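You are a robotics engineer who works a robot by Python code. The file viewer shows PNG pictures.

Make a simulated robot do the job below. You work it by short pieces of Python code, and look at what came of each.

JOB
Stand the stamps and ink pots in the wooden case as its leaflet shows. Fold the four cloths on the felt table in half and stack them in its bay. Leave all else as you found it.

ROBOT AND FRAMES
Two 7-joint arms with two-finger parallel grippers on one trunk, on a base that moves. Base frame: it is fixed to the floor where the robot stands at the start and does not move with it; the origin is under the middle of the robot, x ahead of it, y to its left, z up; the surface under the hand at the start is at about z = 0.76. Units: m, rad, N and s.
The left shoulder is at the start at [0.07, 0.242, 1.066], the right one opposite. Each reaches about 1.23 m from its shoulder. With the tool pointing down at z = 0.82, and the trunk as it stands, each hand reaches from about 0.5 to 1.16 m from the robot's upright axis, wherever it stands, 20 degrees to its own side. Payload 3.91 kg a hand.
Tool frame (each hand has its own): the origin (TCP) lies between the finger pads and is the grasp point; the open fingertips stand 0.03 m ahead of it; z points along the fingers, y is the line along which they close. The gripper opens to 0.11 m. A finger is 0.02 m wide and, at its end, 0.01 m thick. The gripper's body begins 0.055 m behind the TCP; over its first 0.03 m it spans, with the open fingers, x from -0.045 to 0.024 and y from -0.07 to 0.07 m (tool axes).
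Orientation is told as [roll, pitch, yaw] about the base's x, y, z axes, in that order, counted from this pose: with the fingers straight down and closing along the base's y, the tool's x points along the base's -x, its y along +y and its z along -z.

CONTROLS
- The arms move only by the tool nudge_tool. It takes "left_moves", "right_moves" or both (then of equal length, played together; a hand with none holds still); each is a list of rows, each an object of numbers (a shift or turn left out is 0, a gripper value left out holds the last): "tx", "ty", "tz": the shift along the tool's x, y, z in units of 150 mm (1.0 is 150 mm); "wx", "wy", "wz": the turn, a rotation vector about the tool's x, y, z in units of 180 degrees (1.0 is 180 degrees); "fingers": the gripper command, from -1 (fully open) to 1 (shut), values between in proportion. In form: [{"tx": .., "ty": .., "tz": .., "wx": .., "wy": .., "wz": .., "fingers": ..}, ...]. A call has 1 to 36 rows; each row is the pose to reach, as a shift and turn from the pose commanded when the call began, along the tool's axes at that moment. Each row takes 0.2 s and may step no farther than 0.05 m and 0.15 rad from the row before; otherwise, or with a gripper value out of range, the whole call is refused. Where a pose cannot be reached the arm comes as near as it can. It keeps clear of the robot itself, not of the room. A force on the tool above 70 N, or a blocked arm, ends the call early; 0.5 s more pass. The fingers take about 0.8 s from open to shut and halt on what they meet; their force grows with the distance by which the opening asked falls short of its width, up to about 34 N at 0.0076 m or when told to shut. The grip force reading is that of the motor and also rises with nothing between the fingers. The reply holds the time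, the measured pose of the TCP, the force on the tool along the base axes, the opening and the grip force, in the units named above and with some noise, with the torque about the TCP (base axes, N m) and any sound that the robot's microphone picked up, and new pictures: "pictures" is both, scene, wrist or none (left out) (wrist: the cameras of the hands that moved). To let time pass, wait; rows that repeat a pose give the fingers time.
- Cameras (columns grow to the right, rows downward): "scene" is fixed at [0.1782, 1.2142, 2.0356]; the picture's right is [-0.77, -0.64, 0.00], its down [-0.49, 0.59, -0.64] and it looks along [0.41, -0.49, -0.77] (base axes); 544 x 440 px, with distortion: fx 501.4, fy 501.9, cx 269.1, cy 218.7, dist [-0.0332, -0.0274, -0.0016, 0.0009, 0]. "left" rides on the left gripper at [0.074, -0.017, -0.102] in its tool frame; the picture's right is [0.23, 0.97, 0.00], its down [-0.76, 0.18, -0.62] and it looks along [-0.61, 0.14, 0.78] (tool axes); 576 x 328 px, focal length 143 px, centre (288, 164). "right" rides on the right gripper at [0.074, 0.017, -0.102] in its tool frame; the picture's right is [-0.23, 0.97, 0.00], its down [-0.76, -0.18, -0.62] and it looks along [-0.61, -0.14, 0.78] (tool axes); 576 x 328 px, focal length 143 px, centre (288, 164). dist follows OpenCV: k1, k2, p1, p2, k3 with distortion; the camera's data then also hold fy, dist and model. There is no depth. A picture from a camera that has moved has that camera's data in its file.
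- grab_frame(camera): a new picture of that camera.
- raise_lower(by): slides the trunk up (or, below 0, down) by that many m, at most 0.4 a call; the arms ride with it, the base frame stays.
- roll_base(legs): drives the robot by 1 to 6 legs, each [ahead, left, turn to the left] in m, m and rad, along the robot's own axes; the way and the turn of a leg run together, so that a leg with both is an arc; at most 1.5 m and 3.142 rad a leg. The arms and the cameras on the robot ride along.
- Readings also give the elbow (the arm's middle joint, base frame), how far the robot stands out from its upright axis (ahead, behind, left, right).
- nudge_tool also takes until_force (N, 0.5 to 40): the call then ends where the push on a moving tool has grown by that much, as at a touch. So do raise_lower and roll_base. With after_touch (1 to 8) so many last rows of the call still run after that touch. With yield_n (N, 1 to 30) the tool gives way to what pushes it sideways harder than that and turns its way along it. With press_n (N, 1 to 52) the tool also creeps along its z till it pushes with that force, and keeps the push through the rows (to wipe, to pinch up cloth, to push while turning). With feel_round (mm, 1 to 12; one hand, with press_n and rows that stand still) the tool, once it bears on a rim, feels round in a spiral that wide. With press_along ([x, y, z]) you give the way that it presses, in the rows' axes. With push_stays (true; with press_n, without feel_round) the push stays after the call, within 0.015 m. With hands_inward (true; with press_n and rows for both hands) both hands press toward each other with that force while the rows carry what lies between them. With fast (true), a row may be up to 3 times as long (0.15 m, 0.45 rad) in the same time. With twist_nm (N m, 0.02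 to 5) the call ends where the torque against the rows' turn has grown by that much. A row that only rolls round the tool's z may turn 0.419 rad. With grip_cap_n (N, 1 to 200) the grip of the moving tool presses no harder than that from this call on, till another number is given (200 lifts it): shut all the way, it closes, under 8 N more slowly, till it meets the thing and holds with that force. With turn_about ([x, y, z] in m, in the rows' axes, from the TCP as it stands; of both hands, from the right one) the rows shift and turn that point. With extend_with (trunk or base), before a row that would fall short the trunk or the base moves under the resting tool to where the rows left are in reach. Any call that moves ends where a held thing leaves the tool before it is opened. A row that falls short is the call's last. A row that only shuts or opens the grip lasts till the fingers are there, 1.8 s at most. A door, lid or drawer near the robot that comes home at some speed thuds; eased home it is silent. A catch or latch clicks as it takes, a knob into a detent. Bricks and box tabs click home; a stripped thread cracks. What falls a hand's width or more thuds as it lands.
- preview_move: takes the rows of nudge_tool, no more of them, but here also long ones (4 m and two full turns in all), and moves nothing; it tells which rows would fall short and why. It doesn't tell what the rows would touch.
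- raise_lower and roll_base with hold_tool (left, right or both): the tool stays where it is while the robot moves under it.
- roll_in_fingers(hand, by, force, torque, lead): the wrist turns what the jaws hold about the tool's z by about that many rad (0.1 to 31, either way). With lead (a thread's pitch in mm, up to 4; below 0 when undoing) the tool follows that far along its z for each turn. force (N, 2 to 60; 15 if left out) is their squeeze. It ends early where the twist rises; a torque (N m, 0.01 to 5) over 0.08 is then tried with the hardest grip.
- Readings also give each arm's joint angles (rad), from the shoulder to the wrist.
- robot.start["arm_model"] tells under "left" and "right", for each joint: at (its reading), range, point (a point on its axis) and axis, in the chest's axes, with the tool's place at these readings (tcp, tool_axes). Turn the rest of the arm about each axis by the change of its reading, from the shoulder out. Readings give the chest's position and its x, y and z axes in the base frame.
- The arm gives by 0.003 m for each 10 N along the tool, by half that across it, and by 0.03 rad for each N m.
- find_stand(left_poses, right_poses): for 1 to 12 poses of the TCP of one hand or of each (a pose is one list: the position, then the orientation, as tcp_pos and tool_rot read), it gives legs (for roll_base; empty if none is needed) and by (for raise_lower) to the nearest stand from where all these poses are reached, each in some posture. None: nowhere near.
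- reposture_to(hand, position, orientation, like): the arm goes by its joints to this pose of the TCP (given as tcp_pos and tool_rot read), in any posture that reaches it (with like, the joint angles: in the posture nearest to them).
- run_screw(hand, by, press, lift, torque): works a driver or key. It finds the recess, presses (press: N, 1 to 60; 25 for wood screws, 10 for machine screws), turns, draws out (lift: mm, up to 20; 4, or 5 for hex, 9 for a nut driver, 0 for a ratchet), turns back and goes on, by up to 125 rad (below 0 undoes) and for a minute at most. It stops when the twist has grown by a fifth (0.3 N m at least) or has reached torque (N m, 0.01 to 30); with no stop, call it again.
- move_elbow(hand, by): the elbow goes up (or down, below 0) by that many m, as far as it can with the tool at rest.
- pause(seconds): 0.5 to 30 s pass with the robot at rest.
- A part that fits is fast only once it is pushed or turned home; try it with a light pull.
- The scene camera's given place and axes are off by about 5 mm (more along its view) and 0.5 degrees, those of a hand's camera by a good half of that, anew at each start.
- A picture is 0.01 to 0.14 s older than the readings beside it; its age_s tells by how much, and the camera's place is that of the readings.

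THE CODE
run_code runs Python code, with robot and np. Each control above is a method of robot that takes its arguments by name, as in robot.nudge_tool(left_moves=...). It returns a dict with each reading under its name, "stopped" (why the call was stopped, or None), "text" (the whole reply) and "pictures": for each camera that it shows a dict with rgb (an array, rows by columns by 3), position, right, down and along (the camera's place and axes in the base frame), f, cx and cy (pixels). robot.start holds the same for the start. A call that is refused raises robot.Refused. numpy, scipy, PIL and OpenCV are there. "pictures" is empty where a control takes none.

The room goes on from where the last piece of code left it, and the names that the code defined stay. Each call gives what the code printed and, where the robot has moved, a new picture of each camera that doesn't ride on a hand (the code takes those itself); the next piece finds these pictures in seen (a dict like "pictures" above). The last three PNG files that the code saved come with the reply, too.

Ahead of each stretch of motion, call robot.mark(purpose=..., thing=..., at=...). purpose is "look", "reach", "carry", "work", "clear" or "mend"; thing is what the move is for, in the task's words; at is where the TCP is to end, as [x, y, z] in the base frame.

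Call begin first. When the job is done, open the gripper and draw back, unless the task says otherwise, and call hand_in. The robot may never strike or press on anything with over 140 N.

Request:
begin()

```text
The code runs in /workdir/runs/start0.
t: 0.0
left_tcp_pos: [0.4075, 0.5468, 0.9759]
left_tool_rot: [0.0, 0.002, 0.0]
left_force: [0.0, 0.0, 0.0]
left_moment: [0.0, 0.0, 0.0]
left_width: 0.1102
left_finger_force: 0.0
left_joint angles: [-1.011, 1.314, 1.36, 2.379, 1.716, -1.895, 0.59]
left_elbow: [-0.012, 0.775, 1.006]
right_tcp_pos: [0.9145, 0.0013, 1.0245]
right_tool_rot: [-0.002, 0.002, -0.002]
right_force: [0.0, 0.0, 0.0]
right_moment: [0.0, 0.0, 0.0]
right_width: 0.1102
right_finger_force: 0.0
right_joint angles: [1.735, 0.33, -1.536, 1.265, 1.689, -1.695, 0.948]
right_elbow: [0.586, -0.383, 1.153]
trunk travel left (down, up): [-0.511, 0.429]
robot x, y, heading: [0.0016, -0.003, 0.0]
stands out: [0.97, 0.27, 0.86, 0.46]
chest position: [0.0081, 0.004, 1.0656]
chest axes: [[1.0, -0.0002, -0.0076], [0.0002, 1.0, -0.0038], [0.0076, 0.0038, 1.0]]
at 0 s; pictures: scene
```

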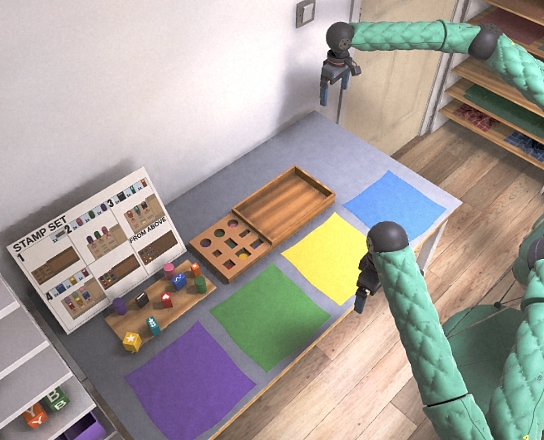

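```python
from PIL import Image
import cv2, json
print(robot.start.keys())
print({k:v for k,v in robot.start.items() if k not in ('pictures','text')})
P={}
for c in ['scene','left','right']:
    r=robot.grab_frame(camera=c)
    print(r.keys())
    p=r['pictures'][c]; P[c]=p
    print(c,{k:v for k,v in p.items() if k!='rgb'})
Image.fromarray(P['scene']['rgb']).resize((1632,1320),Image.LANCZOS).save('scene.png')
Image.fromarray(P['left']['rgb']).resize((1728,984),Image.LANCZOS).save('left.png')
Image.fromarray(P['right']['rgb']).resize((1728,984),Image.LANCZOS).save('right.png')
```

```text
dict_keys(['stopped', 'text', 't', 'left_tcp_pos', 'left_tool_rot', 'left_force', 'left_moment', 'left_width', 'left_finger_force', 'left_joint angles', 'left_elbow', 'right_tcp_pos', 'right_tool_rot', 'right_force', 'right_moment', 'right_width', 'right_finger_force', 'right_joint angles', 'right_elbow', 'trunk travel left (down, up)', 'robot x, y, heading', 'stands out', 'chest position', 'chest axes', 'pictures', 'arm_model'])
{'stopped': None, 't': 0.0, 'left_tcp_pos': [0.4075, 0.5468, 0.9759], 'left_tool_rot': [0.0, 0.002, 0.0], 'left_force': [0.0, 0.0, 0.0], 'left_moment': [0.0, 0.0, 0.0], 'left_width': 0.1102, 'left_finger_force': 0.0, 'left_joint angles': [-1.011, 1.314, 1.36, 2.379, 1.716, -1.895, 0.59], 'left_elbow': [-0.012, 0.775, 1.006], 'right_tcp_pos': [0.9145, 0.0013, 1.0245], 'right_tool_rot': [-0.002, 0.002, -0.002], 'right_force': [0.0, 0.0, 0.0], 'right_moment': [0.0, 0.0, 0.0], 'right_width': 0.1102, 'right_finger_force': 0.0, 'right_joint angles': [1.735, 0.33, -1.536, 1.265, 1.689, -1.695, 0.948], 'right_elbow': [0.586, -0.383, 1.153], 'trunk travel left (down, up)': [-0.511, 0.429], 'robot x, y, heading': [0.0016, -0.003, 0.0], 'stands out': [0.97, 0.27, 0.86, 0.46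], 'chest position': [0.0081, 0.004, 1.0656], 'chest axes': [[1.0, -0.0002, -0.0076], [0.0002, 1.0, -0.0038], [0.0076, 0.0038, 1.0]], 'arm_model': {'left': {'at': [-1.01002, 1.31441, 1.35961, 2.37941, 1.71479, -1.89613, 0.5901], 'range': [[-1.15192, 2.96706], [-0.40143, 2.56563], [-2.56563, 2.56563], [0.03491, 2.51327], [-2.86234, 2.86234], [-2.00713, 2.00713], [-3.00197, 3.00197]], 'point': [[0.0619, 0.1518, 0.0018], [0.0619, 0.2385, 0.0021], [0.0272, 0.3955, -0.0194], [-0.0199, 0.771, -0.0573], [0.1241, 0.7178, 0.0003], [0.3899, 0.538, 0.1111], [0.3906, 0.5384, 0.0561]], 'axis': [[0.0, -1.0, -0.0038], [0.5383, 0.0032, -0.8427], [0.2137, -0.9678, 0.1328], [0.3554, -0.0496, -0.9334], [-0.7829, 0.5298, -0.3263], [-0.5564, -0.8308, -0.0139], [-0.0136, -0.0077, 0.9999]], 'slides': [False, False, False, False, False, False, False], 'tcp': [0.3924, 0.5394, -0.0789], 'tool_axes': [[-0.9999, 0.0001, -0.0136], [0.0, 1.0, 0.0077], [0.0136, 0.0077, -0.9999]]}, 'right': {'at': [1.73433, 0.32952, -1.53554, 1.26536, 1.68861, -1.69524, 0.94684], 'range': [[-1.15192, 2.96706], [-0.40143, 2.56563], [-2.56563, 2.56563], [0.03491, 2.51327], [-2.86234, 2.86234], [-2.00713, 2.00713], [-3.00197, 3.00197]], 'point': [[0.0619, -0.1599, 0.0006], [0.0619, -0.2465, 0.0003], [0.2132, -0.2991, 0.0262], [0.5777, -0.3868, 0.0902], [0.6997, -0.2804, 0.1167], [0.8961, -0.0074, 0.1633], [0.8968, -0.0071, 0.1083]], 'axis': [[0.0, -1.0, -0.0038], [0.1703, 0.0037, -0.9854], [0.9324, -0.3242, 0.1599], [-0.1814, -0.037, 0.9827], [0.5786, 0.804, 0.1371], [0.811, -0.585, 0.0081], [0.0142, 0.0059, -0.9999]], 'slides': [False, False, False, False, False, False, False], 'tcp': [0.8988, -0.0063, -0.0267], 'tool_axes': [[-0.9999, 0.001, -0.0142], [0.0009, 1.0, 0.0059], [0.0142, 0.0059, -0.9999]]}}}
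dict_keys(['stopped', 'text', 'taken', 'pictures'])
scene {'position': array([0.1782, 1.2142, 2.0356]), 'right': array([-0.7674, -0.6412,  0.    ]), 'down': array([-0.4939,  0.5911, -0.6377]), 'along': array([ 0.4089, -0.4894, -0.7703]), 'f': 501.4, 'cx': 269.1, 'cy': 218.7, 'fy': 501.9, 'dist': array([-0.0332, -0.0274, -0.0016,  0.0009,  0.    ]), 'model': 'radial', 'age_s': 0.025}
dict_keys(['stopped', 'text', 'taken', 'pictures'])
left {'position': array([0.3351, 0.5299, 1.0784]), 'right': array([-0.2272,  0.9739,  0.001 ]), 'down': array([0.7617, 0.1769, 0.6234]), 'along': array([ 0.6069,  0.1423, -0.7819]), 'f': 143.0, 'cx': 288.0, 'cy': 164.0, 'age_s': 0.041}
dict_keys(['stopped', 'text', 'taken', 'pictures'])
right {'position': array([0.8412, 0.019 , 1.1266]), 'right': array([ 2.283e-01,  9.736e-01, -6.000e-04]), 'down': array([ 0.761 , -0.1781,  0.6237]), 'along': array([ 0.6072, -0.1429, -0.7816]), 'f': 143.0, 'cx': 288.0, 'cy': 164.0, 'age_s': 0.031}
at 0 s; pictures: scene.png, left.png, right.png
```

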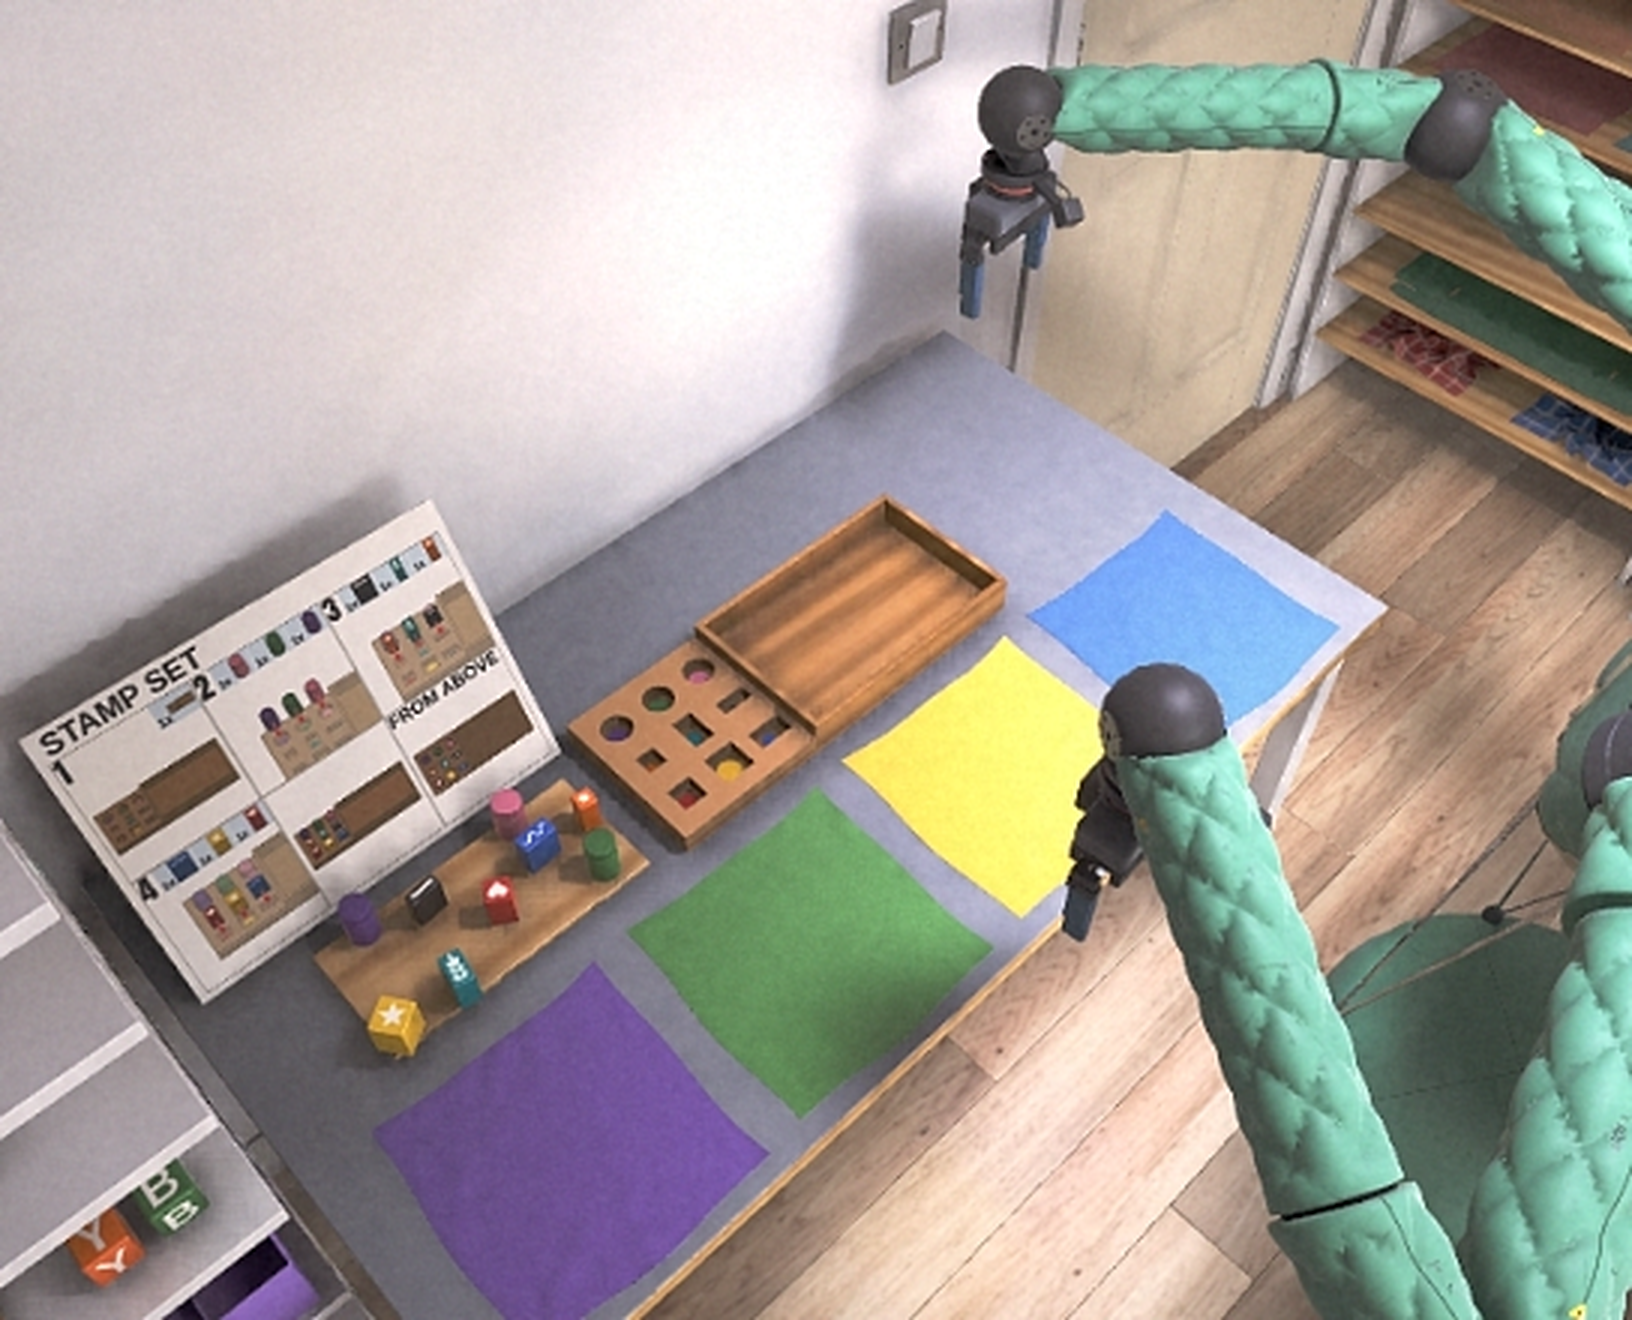

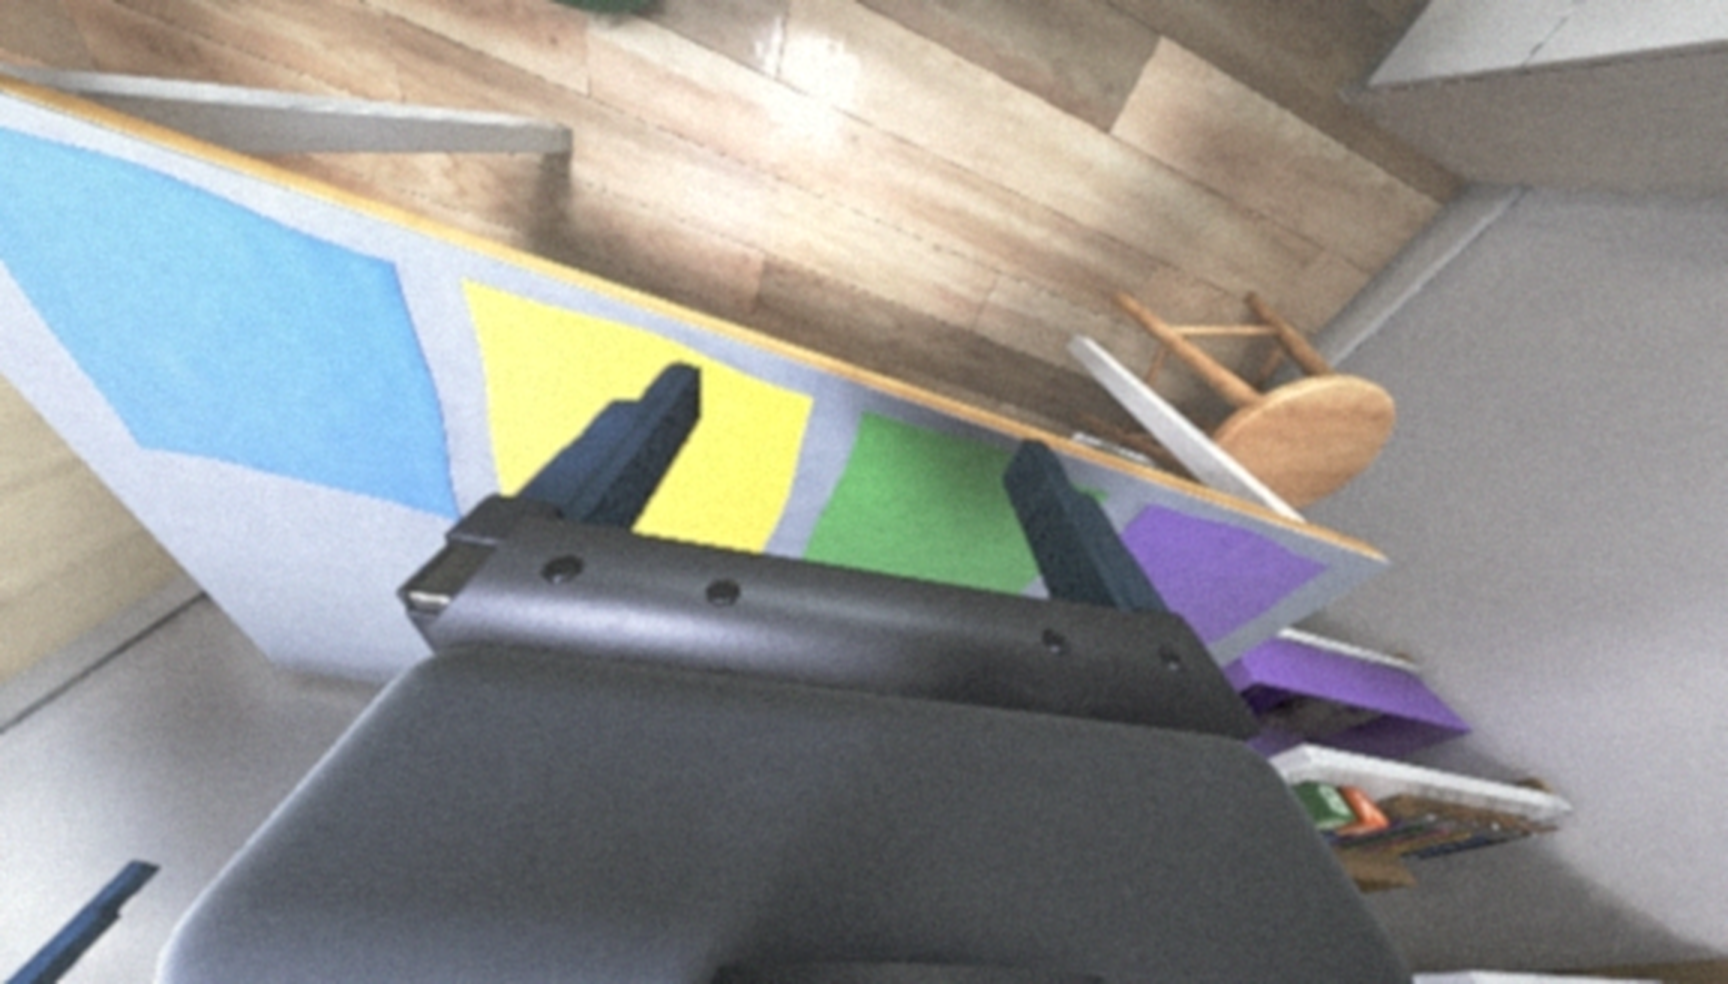

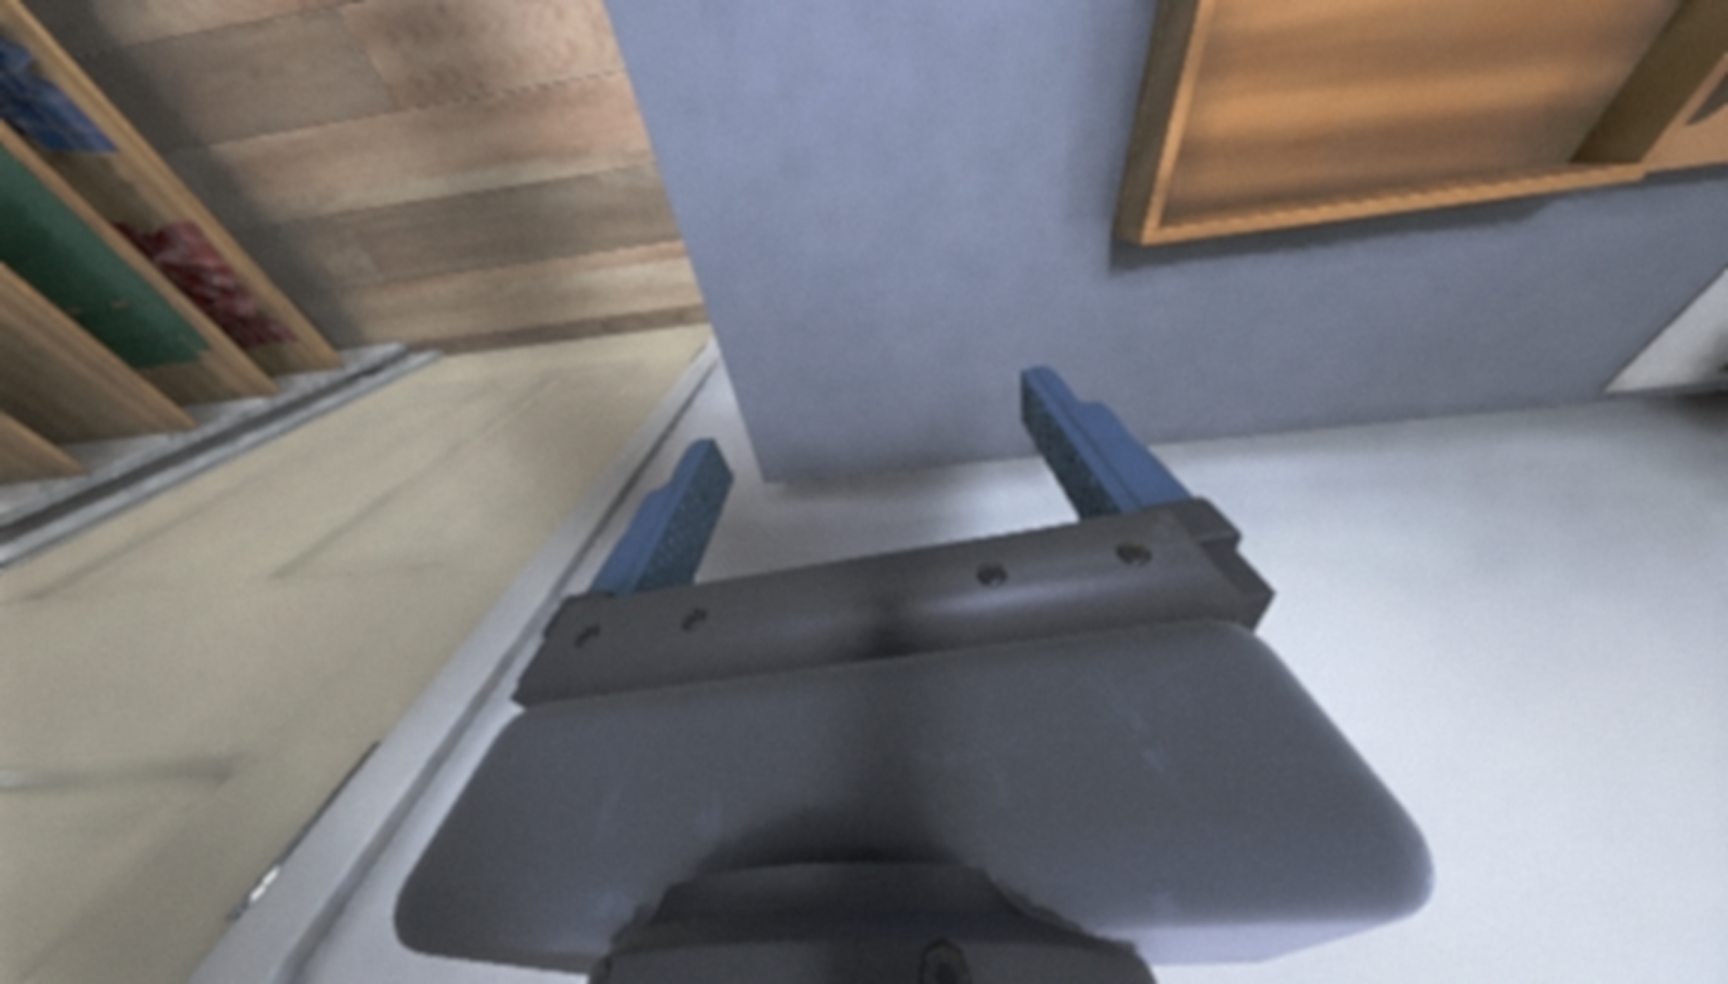

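```python
from scipy.spatial.transform import Rotation as Rot
def grab(c,n=12):
    fr=[robot.grab_frame(camera=c)['pictures'][c] for _ in range(n)]
    p=dict(fr[-1]); p['rgb']=np.mean([f['rgb'].astype(np.float32) for f in fr],0)
    return p
def proj(p,X):
    X=np.asarray(X,float); d=X-p['position']
    x=d@p['right']; y=d@p['down']; z=d@p['along']
    x=x/z;y=y/z
    if 'dist' in p and p['dist'] is not None:
        k1,k2,p1,p2,k3=p['dist']; r2=x*x+y*y
        s=1+k1*r2+k2*r2*r2+k3*r2**3
        x,y=x*s+2*p1*x*y+p2*(r2+2*x*x), y*s+p1*(r2+2*y*y)+2*p2*x*y
    return np.stack([p['f']*x+p['cx'],p.get('fy',p['f'])*y+p['cy']],-1)
def ray(p,uv):
    uv=np.asarray(uv,float).reshape(-1,2)
    K=np.array([[p['f'],0,p['cx']],[0,p.get('fy',p['f']),p['cy']],[0,0,1]])
    xy=cv2.undistortPoints(uv.reshape(-1,1,2),K,np.array(p.get('dist',np.zeros(5)),float)).reshape(-1,2)
    return xy[:,:1]*p['right']+xy[:,1:]*p['down']+p['along']
def bp(p,uv,z):
    d=ray(p,uv); t=(z-p['position'][2])/d[:,2]
    return np.squeeze(p['position']+d*t[:,None])
def u8(a): return np.clip(a,0,255).astype(np.uint8)
def crop(p,x0,y0,x1,y1,s,name=None,gain=1):
    a=p['rgb'].astype(np.float32)[y0:y1,x0:x1]*gain
    a=u8(cv2.resize(a,None,fx=s,fy=s,interpolation=cv2.INTER_CUBIC))
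    if name: Image.fromarray(a).save(name)
    return a
def ortho(p,x0,x1,y0,y1,z,res,name=None,grid=None,gain=1):
    # picture: up=+x, left=+y
    xs=np.arange(x1,x0,-res); ys=np.arange(y1,y0,-res)
    X,Y=np.meshgrid(xs,ys,indexing='ij')
    W=np.stack([X,Y,np.full_like(X,z)],-1)
    uv=proj(p,W).astype(np.float32)
    uv[((W-p['position'])@p['along'])<0.005]=-10
    a=u8(gain*cv2.remap(p['rgb'].astype(np.float32),uv[...,0],uv[...,1],cv2.INTER_CUBIC))
    if grid:
        b=a.copy()
        for x in np.arange(np.ceil(x0/grid)*grid,x1,grid):
            r=int(round((x1-x)/res)); cv2.line(b,(0,r),(a.shape[1],r),(255,255,255),1)
        for y in np.arange(np.ceil(y0/grid)*grid,y1,grid):
            c=int(round((y1-y)/res)); cv2.line(b,(c,0),(c,a.shape[0]),(255,255,255),1)
        a=cv2.addWeighted(a,0.7,b,0.3,0)
        for x in np.arange(np.ceil(x0/grid)*grid,x1,grid):
            r=int(round((x1-x)/res)); cv2.putText(a,'%.2f'%x,(2,r-2),0,0.45,(255,255,0),1)
        for y in np.arange(np.ceil(y0/grid)*grid,y1,grid):
            c=int(round((y1-y)/res)); cv2.putText(a,'%.2f'%y,(c+2,12),0,0.45,(255,255,0),1)
    if name: Image.fromarray(a).save(name)
    return a
S0=grab('scene',30); L0=grab('left',16); R0=grab('right',16)
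src=np.float32([[19,740],[429,500],[561,752],[204,1003]]); src=(src+0.5)/3-0.5
H=cv2.getPerspectiveTransform(src,np.float32([[0,0],[1600,0],[1600,1100],[0,1100]]))
a=cv2.warpPerspective(S0['rgb'],H,(1600,1100),flags=cv2.INTER_CUBIC)
Image.fromarray(u8(a)).save('leaf.png')
ortho(S0,0.35,1.15,-0.25,1.35,0.76,0.001,'top.png',0.05)
crop(S0,95,200,285,365,8,'crop.png');
```

```text
at 0 s; pictures: leaf.png, top.png, crop.png
```

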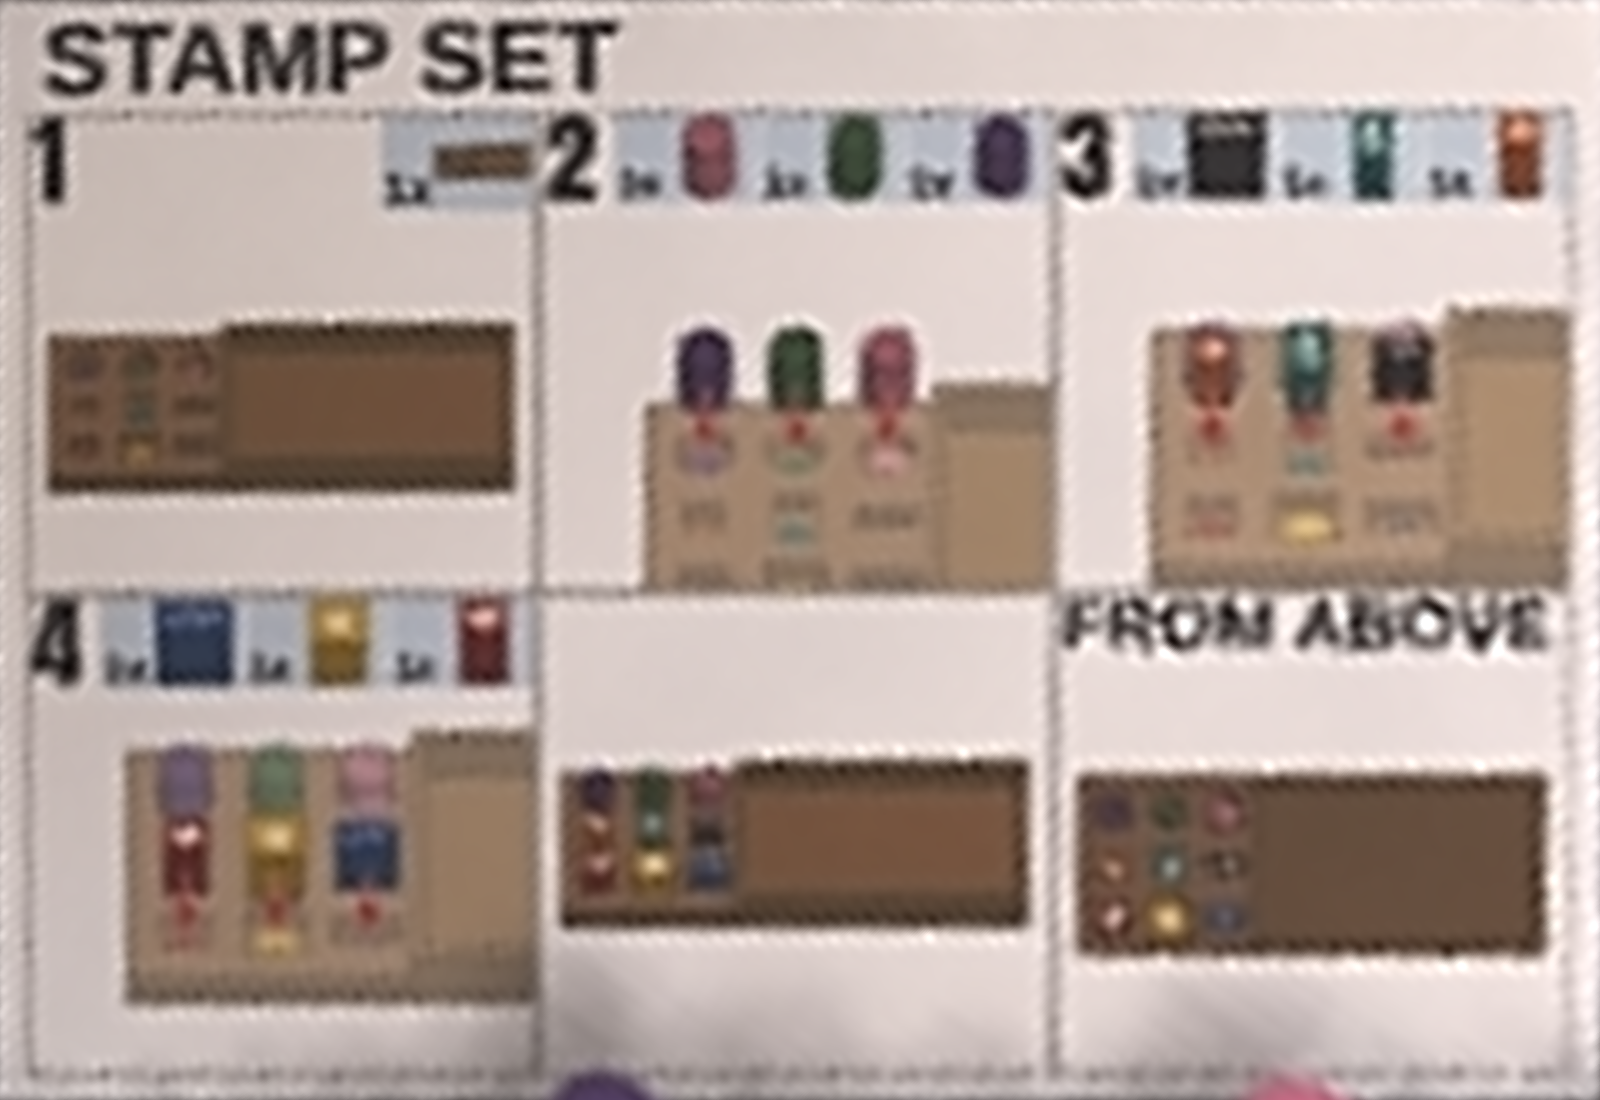

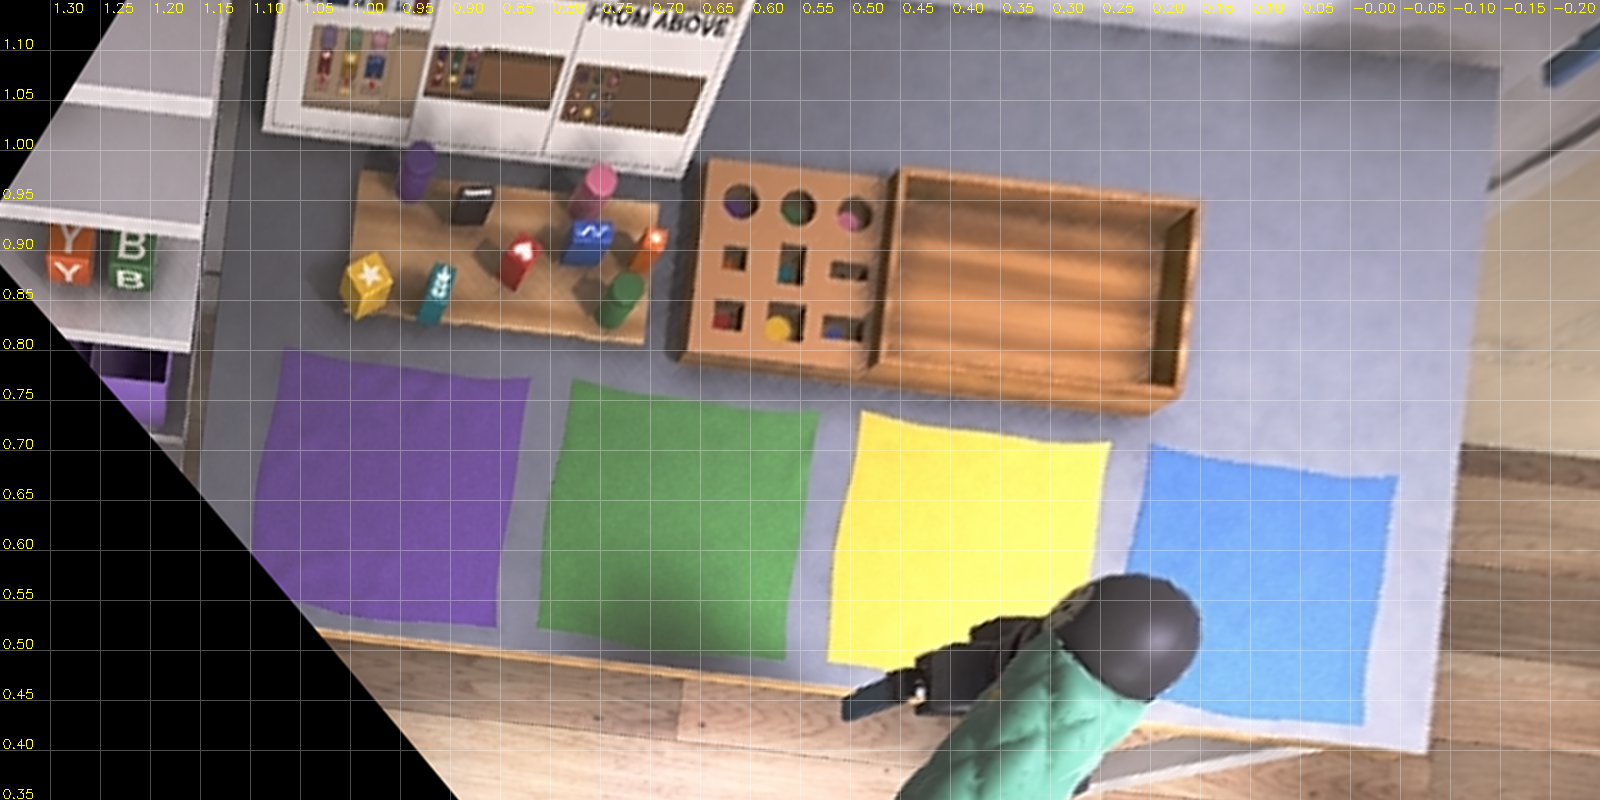

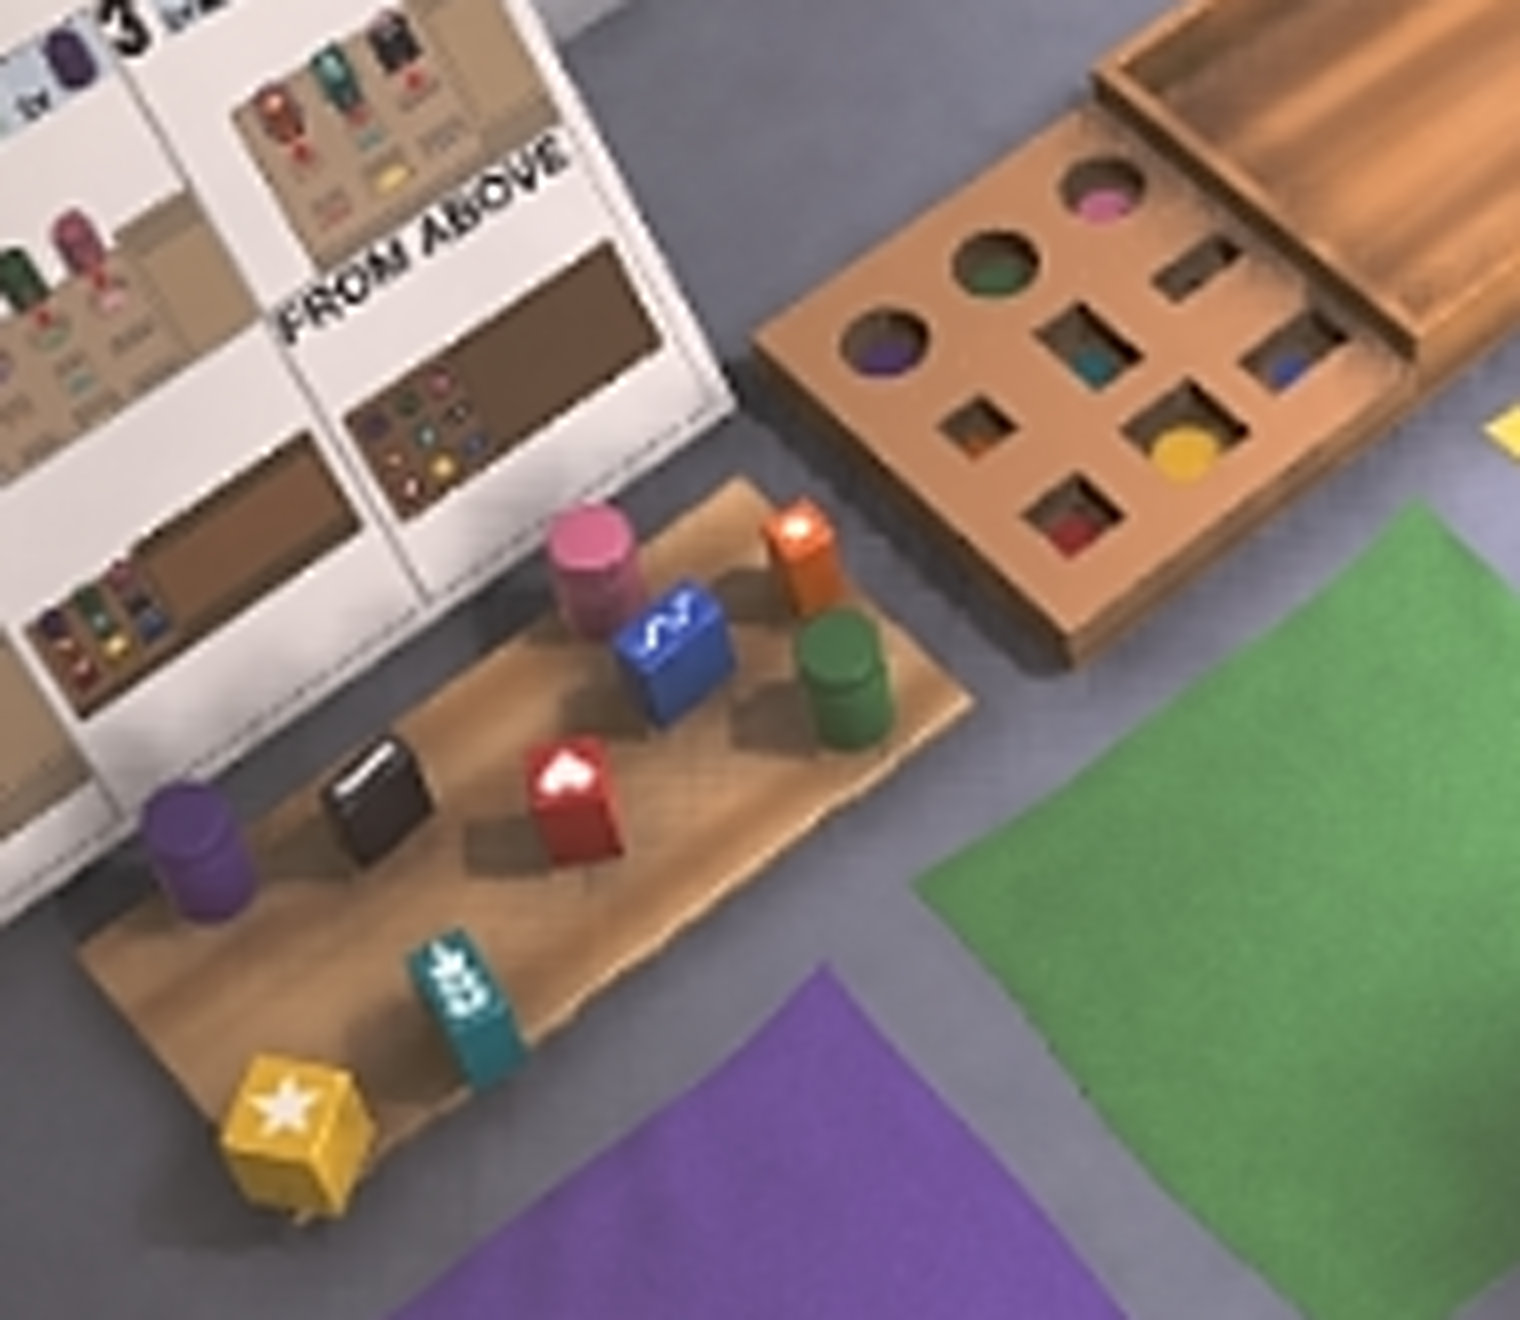

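```python
np.set_printoptions(precision=4,suppress=True,linewidth=160)
q3=lambda u,v:((u+.5)/3-.5,(v+.5)/3-.5)
for n,uv,z in [('stoolleg1',(1120,297),0),('stoolleg2',(1250,297),0),('seat',(1305,440),0.45),('seat',(1305,440),0.6),('tableleg L',(1078,345),0),('tableleg R',(560,140),0),('wallbase',(1465,185),0),('wallbase',(1320,340),0),('cab',(1345,95),0),('cab2',(1440,0),0),('base',(600,12),0.0),('tablecorner',(1388,560),0.76)]:
    print(n,bp(L0,q3(*uv),z))
def tri(obs):
    A=np.zeros((3,3));b=np.zeros(3)
    for p,uv in obs:
        d=ray(p,uv)[0]; d/=np.linalg.norm(d); M=np.eye(3)-np.outer(d,d); A+=M;b+=M@p['position']
    X=np.linalg.solve(A,b)
    return X,[proj(p,X)-np.array(uv) for p,uv in obs]
print('bay far right top',tri([(S0,q3(884,495)),(R0,q3(1143,243))]))
print('bay far left top',tri([(S0,q3(695,628)),(R0,q3(1645,177))]))
print('table far right',tri([(S0,q3(945,331)),(R0,q3(765,482))]))
print('yellow near left',tri([(S0,q3(1021,917)),(L0,q3(813,400))]))
print('green near right',tri([(S0,q3(993,946)),(L0,q3(864,412))]))
print('blue far right',tri([(S0,q3(1166,510)),(L0,q3(140,447))]))
c8=lambda u,v:((u+.5)/8-.5+95,(v+.5)/8-.5+200)
def height(p,top,bot,z0):
    B=bp(p,bot,z0); zs=np.linspace(z0,z0+0.4,4001); e=np.linalg.norm(proj(p,np.c_[np.tile(B[:2],(len(zs),1)),zs])-np.array(top),axis=1)
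    return B,zs[e.argmin()],e.min()
print('case',height(S0,c8(1068,635),c8(1075,668),0.76))
print('red',height(S0,c8(545,803),c8(558,868),0.765))
print('blue',height(S0,c8(640,668),c8(662,728),0.765))
print('yellow',height(S0,c8(318,1160),c8(340,1218),0.765))
print('leaflet',bp(S0,q3(561,752),0.76),bp(S0,q3(204,1003),0.76))
ortho(L0,-0.6,0.9,-0.3,2.0,0.0,0.002,'floor.png',0.1)
crop(S0,0,160,195,340,8,'crop.png');
```

```text
stoolleg1 [0.4604 1.1776 0.    ]
stoolleg2 [0.3907 1.4764 0.    ]
seat [0.54   1.3498 0.45  ]
seat [0.4911 1.1541 0.6   ]
tableleg L [0.5854 1.1412 0.    ]
tableleg R [ 0.453  -0.0491  0.    ]
wallbase [0.1088 1.7394 0.    ]
wallbase [0.4364 1.7254 0.    ]
cab [0.0542 1.3772 0.    ]
cab2 [-0.0777  1.4263  0.    ]
base [0.2574 0.0512 0.    ]
tablecorner [0.5443 1.1623 0.76  ]
bay far right top (array([0.9262, 0.1852, 0.8023]), [array([-0.7733, -0.5162]), array([-0.4451, -1.6679])])
bay far left top (array([0.9582, 0.4766, 0.8012]), [array([-0.8521, -0.7875]), array([-0.0928, -2.1541])])
table far right (array([ 1.0791, -0.1458,  0.7653]), [array([-0.5798, -0.6582]), array([-0.2927, -1.074 ])])
yellow near left (array([0.489 , 0.5264, 0.7717]), [array([-0.386, -0.975]), array([ 0.7066, -1.0394])])
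green near right (array([0.4922, 0.5675, 0.7681]), [array([-0.4059, -0.8757]), array([ 0.5932, -0.9442])])
blue far right (array([ 0.6746, -0.0441,  0.7598]), [array([-0.8456,  0.1959]), array([-2.0555, -0.5888])])
case (array([0.7874, 0.6723, 0.76  ]), np.float64(0.7828), np.float64(0.40436596825306576))
red (array([0.8702, 0.8562, 0.765 ]), np.float64(0.8089000000000001), np.float64(0.9584200455620991))
blue (array([0.8841, 0.7915, 0.765 ]), np.float64(0.807), np.float64(0.7113484904255123))
yellow (array([0.8271, 0.9962, 0.765 ]), np.float64(0.8078000000000001), np.float64(0.6289337790655192))
leaflet [0.9715 0.669  0.76  ] [1.0194 1.0869 0.76  ]
at 0 s; pictures: floor.png, crop.png
```

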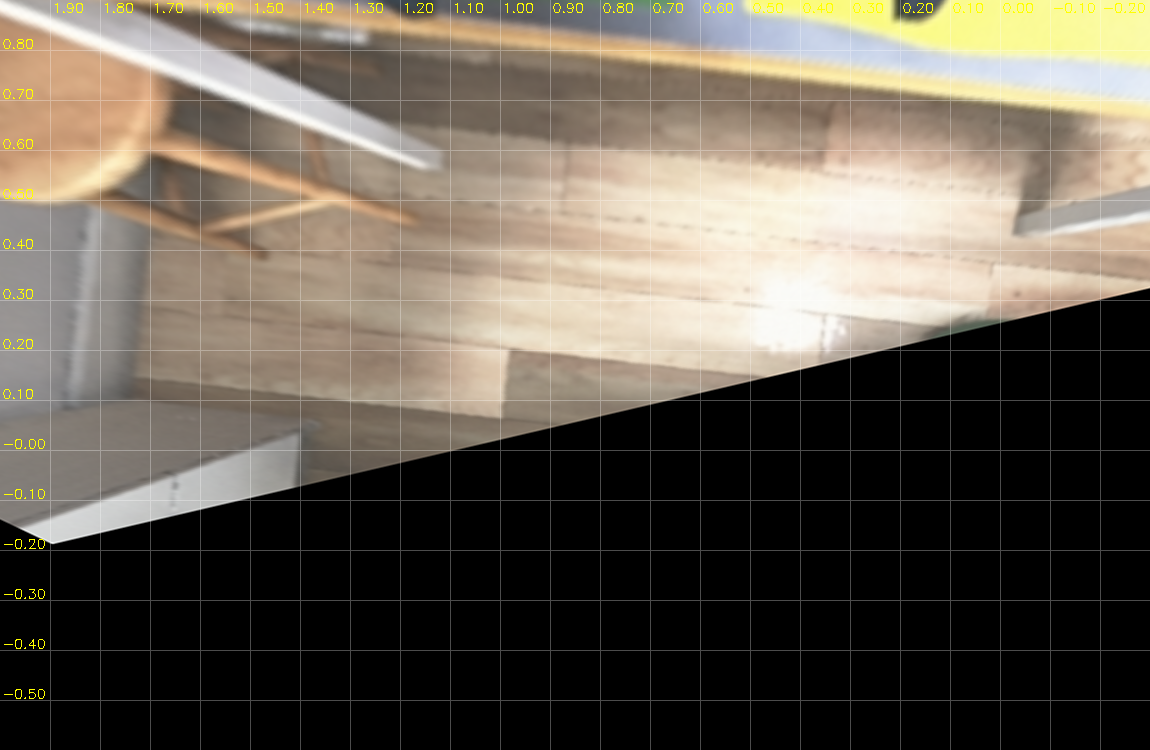

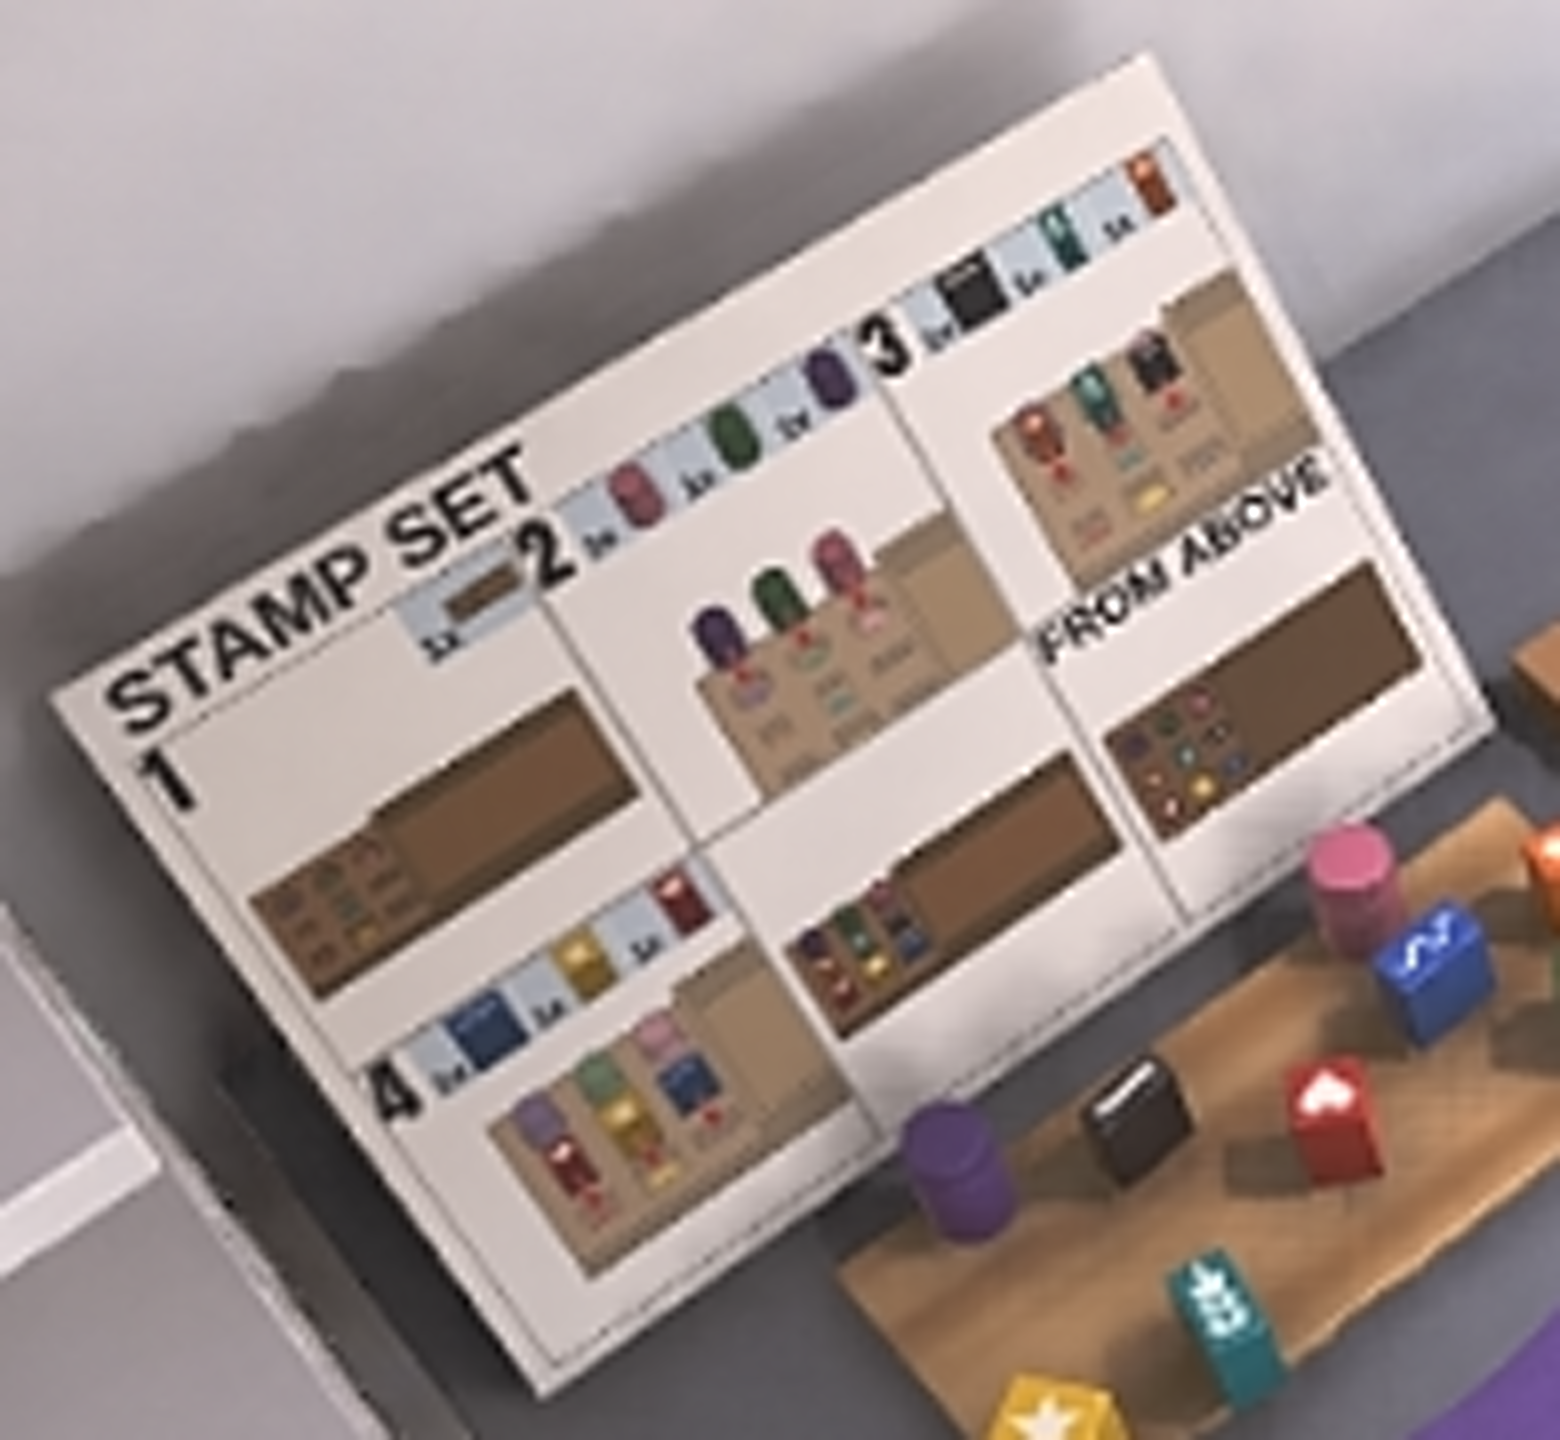

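```python
from scipy.optimize import least_squares
RD=np.diag([-1.,1,-1])
def Rm(rpy): return Rot.from_euler('xyz',rpy).as_matrix()@RD
def rpy(R): return Rot.from_matrix(R@RD).as_euler('xyz')
def Ry(yaw): return Rm([0,0,yaw])
last=robot.start
def tool(h,r=None):
    r=r or last
    return np.array(r[h+'_tcp_pos']),Rm(r[h+'_tool_rot'])
for h,p in (('left',L0),('right',R0)):
    t,R=tool(h)
    print(h,R.T@(p['position']-t),R.T@p['right'],R.T@p['down'],R.T@p['along'])
def overlay(p,polys,box,s,name=None,gain=1,col=(0,255,0)):
    x0,y0,x1,y1=box
    a=crop(p,x0,y0,x1,y1,s,gain=gain).copy()
    for P_ in polys:
        uv=(proj(p,np.array(P_))-[x0,y0]+.5)*s-.5
        cv2.polylines(a,[np.round(uv*16).astype(np.int32)],False,col,1,cv2.LINE_AA,4)
    if name: Image.fromarray(a).save(name)
    return a
def fingerpolys(t,R,w):
    out=[]
    for s in(-1,1):
        y0=s*w/2;y1=s*(w/2+0.01)
        for P_ in ([[.01,y0,-.03],[.01,y0,.03],[-.01,y0,.03],[-.01,y0,-.03]],[[.01,y0,.03],[.01,y1,.03],[.01,y1,0.0]]):
            out.append(t+np.array(P_)@R.T)
    return out
overlay(L0,fingerpolys(*tool('left'),0.11),(170,105,400,215),7,'left.png',1.4)
overlay(R0,fingerpolys(*tool('right'),0.11),(185,105,415,215),7,'right.png',1.4)
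# leaflet pose
def leafres(x):
    o=np.array([x[0],x[1],0.76]); a=x[2]; v=np.array([-np.sin(a),np.cos(a),0]); u=np.array([np.cos(a),np.sin(a),0])
    up=u*np.sin(x[3])+np.array([0,0,np.cos(x[3])])
    return np.array([o+v*x[4]+up*x[5],o+up*x[5],o,o+v*x[4]])
s=least_squares(lambda x:(proj(S0,leafres(x))-src).ravel(),[.97,.67,-.1,.3,.42,.3]); print(s.x,s.fun); LEAF=leafres(s.x); print(LEAF)
AM=robot.start['arm_model']
def fk(h,q):
    m=AM[h]; R=np.eye(3); t=np.zeros(3); pts=[]
    for i in range(7):
        p0=np.array(m['point'][i]); pts.append(R@p0+t)
        Ri=Rot.from_rotvec(np.array(m['axis'][i])*(q[i]-m['at'][i])).as_matrix()
        t=t+R@(p0-Ri@p0); R=R@Ri
    return R@np.array(m['tcp'])+t, R@np.array(m['tool_axes']).T, np.array(pts)
p_,R_,pts=fk('left',AM['left']['at']); print(np.linalg.norm(pts[3]-pts[1]),np.linalg.norm(pts[5]-pts[3]))
A=-0.108
def TW(u,v,z=None):
    x=u*np.cos(A)-v*np.sin(A); y=u*np.sin(A)+v*np.cos(A)
    return np.array([x,y]) if z is None else np.array([x,y,z])
def WT(p):
    p=np.asarray(p); o=p.copy().astype(float); o[...,0]=p[...,0]*np.cos(A)+p[...,1]*np.sin(A); o[...,1]=-p[...,0]*np.sin(A)+p[...,1]*np.cos(A); return o
for n,uv in dict(pink=(592,535),green=(838,645),purple=(188,818),black=(365,772),teal=(457,980),orange=(797,527),blue=(667,622),yellow=(285,1108),red=(567,772)).items():
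    print(n,bp(S0,c8(*uv),0.809),WT(bp(S0,c8(*uv),0.809)))
for n,uv in dict(pink=(1101,190),green=(995,263),purple=(884,343),black=(1199,268),teal=(1087,345),orange=(977,428),blue=(1295,349),yellow=(1184,432),red=(1073,515)).items():
    print('pocket',n,bp(S0,c8(*uv),0.783),WT(bp(S0,c8(*uv),0.783)))
```

```text
left [ 0.0726 -0.0169 -0.1024] [ 0.2272  0.9739 -0.0005] [-0.7605  0.1769 -0.6249] [-0.6085  0.1423  0.7807]
right [ 0.0735  0.0173 -0.102 ] [-0.2264  0.9741 -0.0018] [-0.7601 -0.1778 -0.6249] [-0.609  -0.1401  0.7807]
[ 0.971   0.6692 -0.116   0.5454  0.4206  0.3009] [ 0.0689  0.094  -0.0675 -0.1139  0.0691  0.097  -0.0709 -0.0795]
[[1.1748 1.0688 1.0173]
 [1.1261 0.6511 1.0173]
 [0.971  0.6692 0.76  ]
 [1.0197 1.0869 0.76  ]]
0.5420109316240771 0.5005832598079963
pink [0.9398 0.7654 0.809 ] [0.8518 0.8623 0.809 ]
green [0.8363 0.741  0.809 ] [0.7515 0.8268 0.809 ]
purple [0.9605 0.9391 0.809 ] [0.8537 1.0372 0.809 ]
black [0.927  0.8865 0.809 ] [0.8261 0.9812 0.809 ]
teal [0.8405 0.9204 0.809 ] [0.7364 1.0057 0.809 ]
orange [0.8843 0.7142 0.809 ] [0.8021 0.8053 0.809 ]
blue [0.8908 0.7739 0.809 ] [0.8022 0.8655 0.809 ]
yellow [0.8488 0.9897 0.809 ] [0.7372 1.0754 0.809 ]
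red [0.8722 0.8403 0.809 ] [0.7766 0.9294 0.809 ]
pocket pink [0.922  0.5094 0.783 ] [0.8617 0.6058 0.783 ]
pocket green [0.929  0.5639 0.783 ] [0.8628 0.6607 0.783 ]
pocket purple [0.935  0.6205 0.783 ] [0.8626 0.7177 0.783 ]
pocket black [0.8652 0.5138 0.783 ] [0.8048 0.6041 0.783 ]
pocket teal [0.8735 0.5703 0.783 ] [0.8069 0.6611 0.783 ]
pocket orange [0.8789 0.6267 0.783 ] [0.8062 0.7178 0.783 ]
pocket blue [0.8099 0.5197 0.783 ] [0.7492 0.604  0.783 ]
pocket yellow [0.8166 0.5771 0.783 ] [0.7497 0.6617 0.783 ]
pocket red [0.8232 0.6327 0.783 ] [0.7502 0.7177 0.783 ]
at 0 s; pictures: left.png, right.png
```

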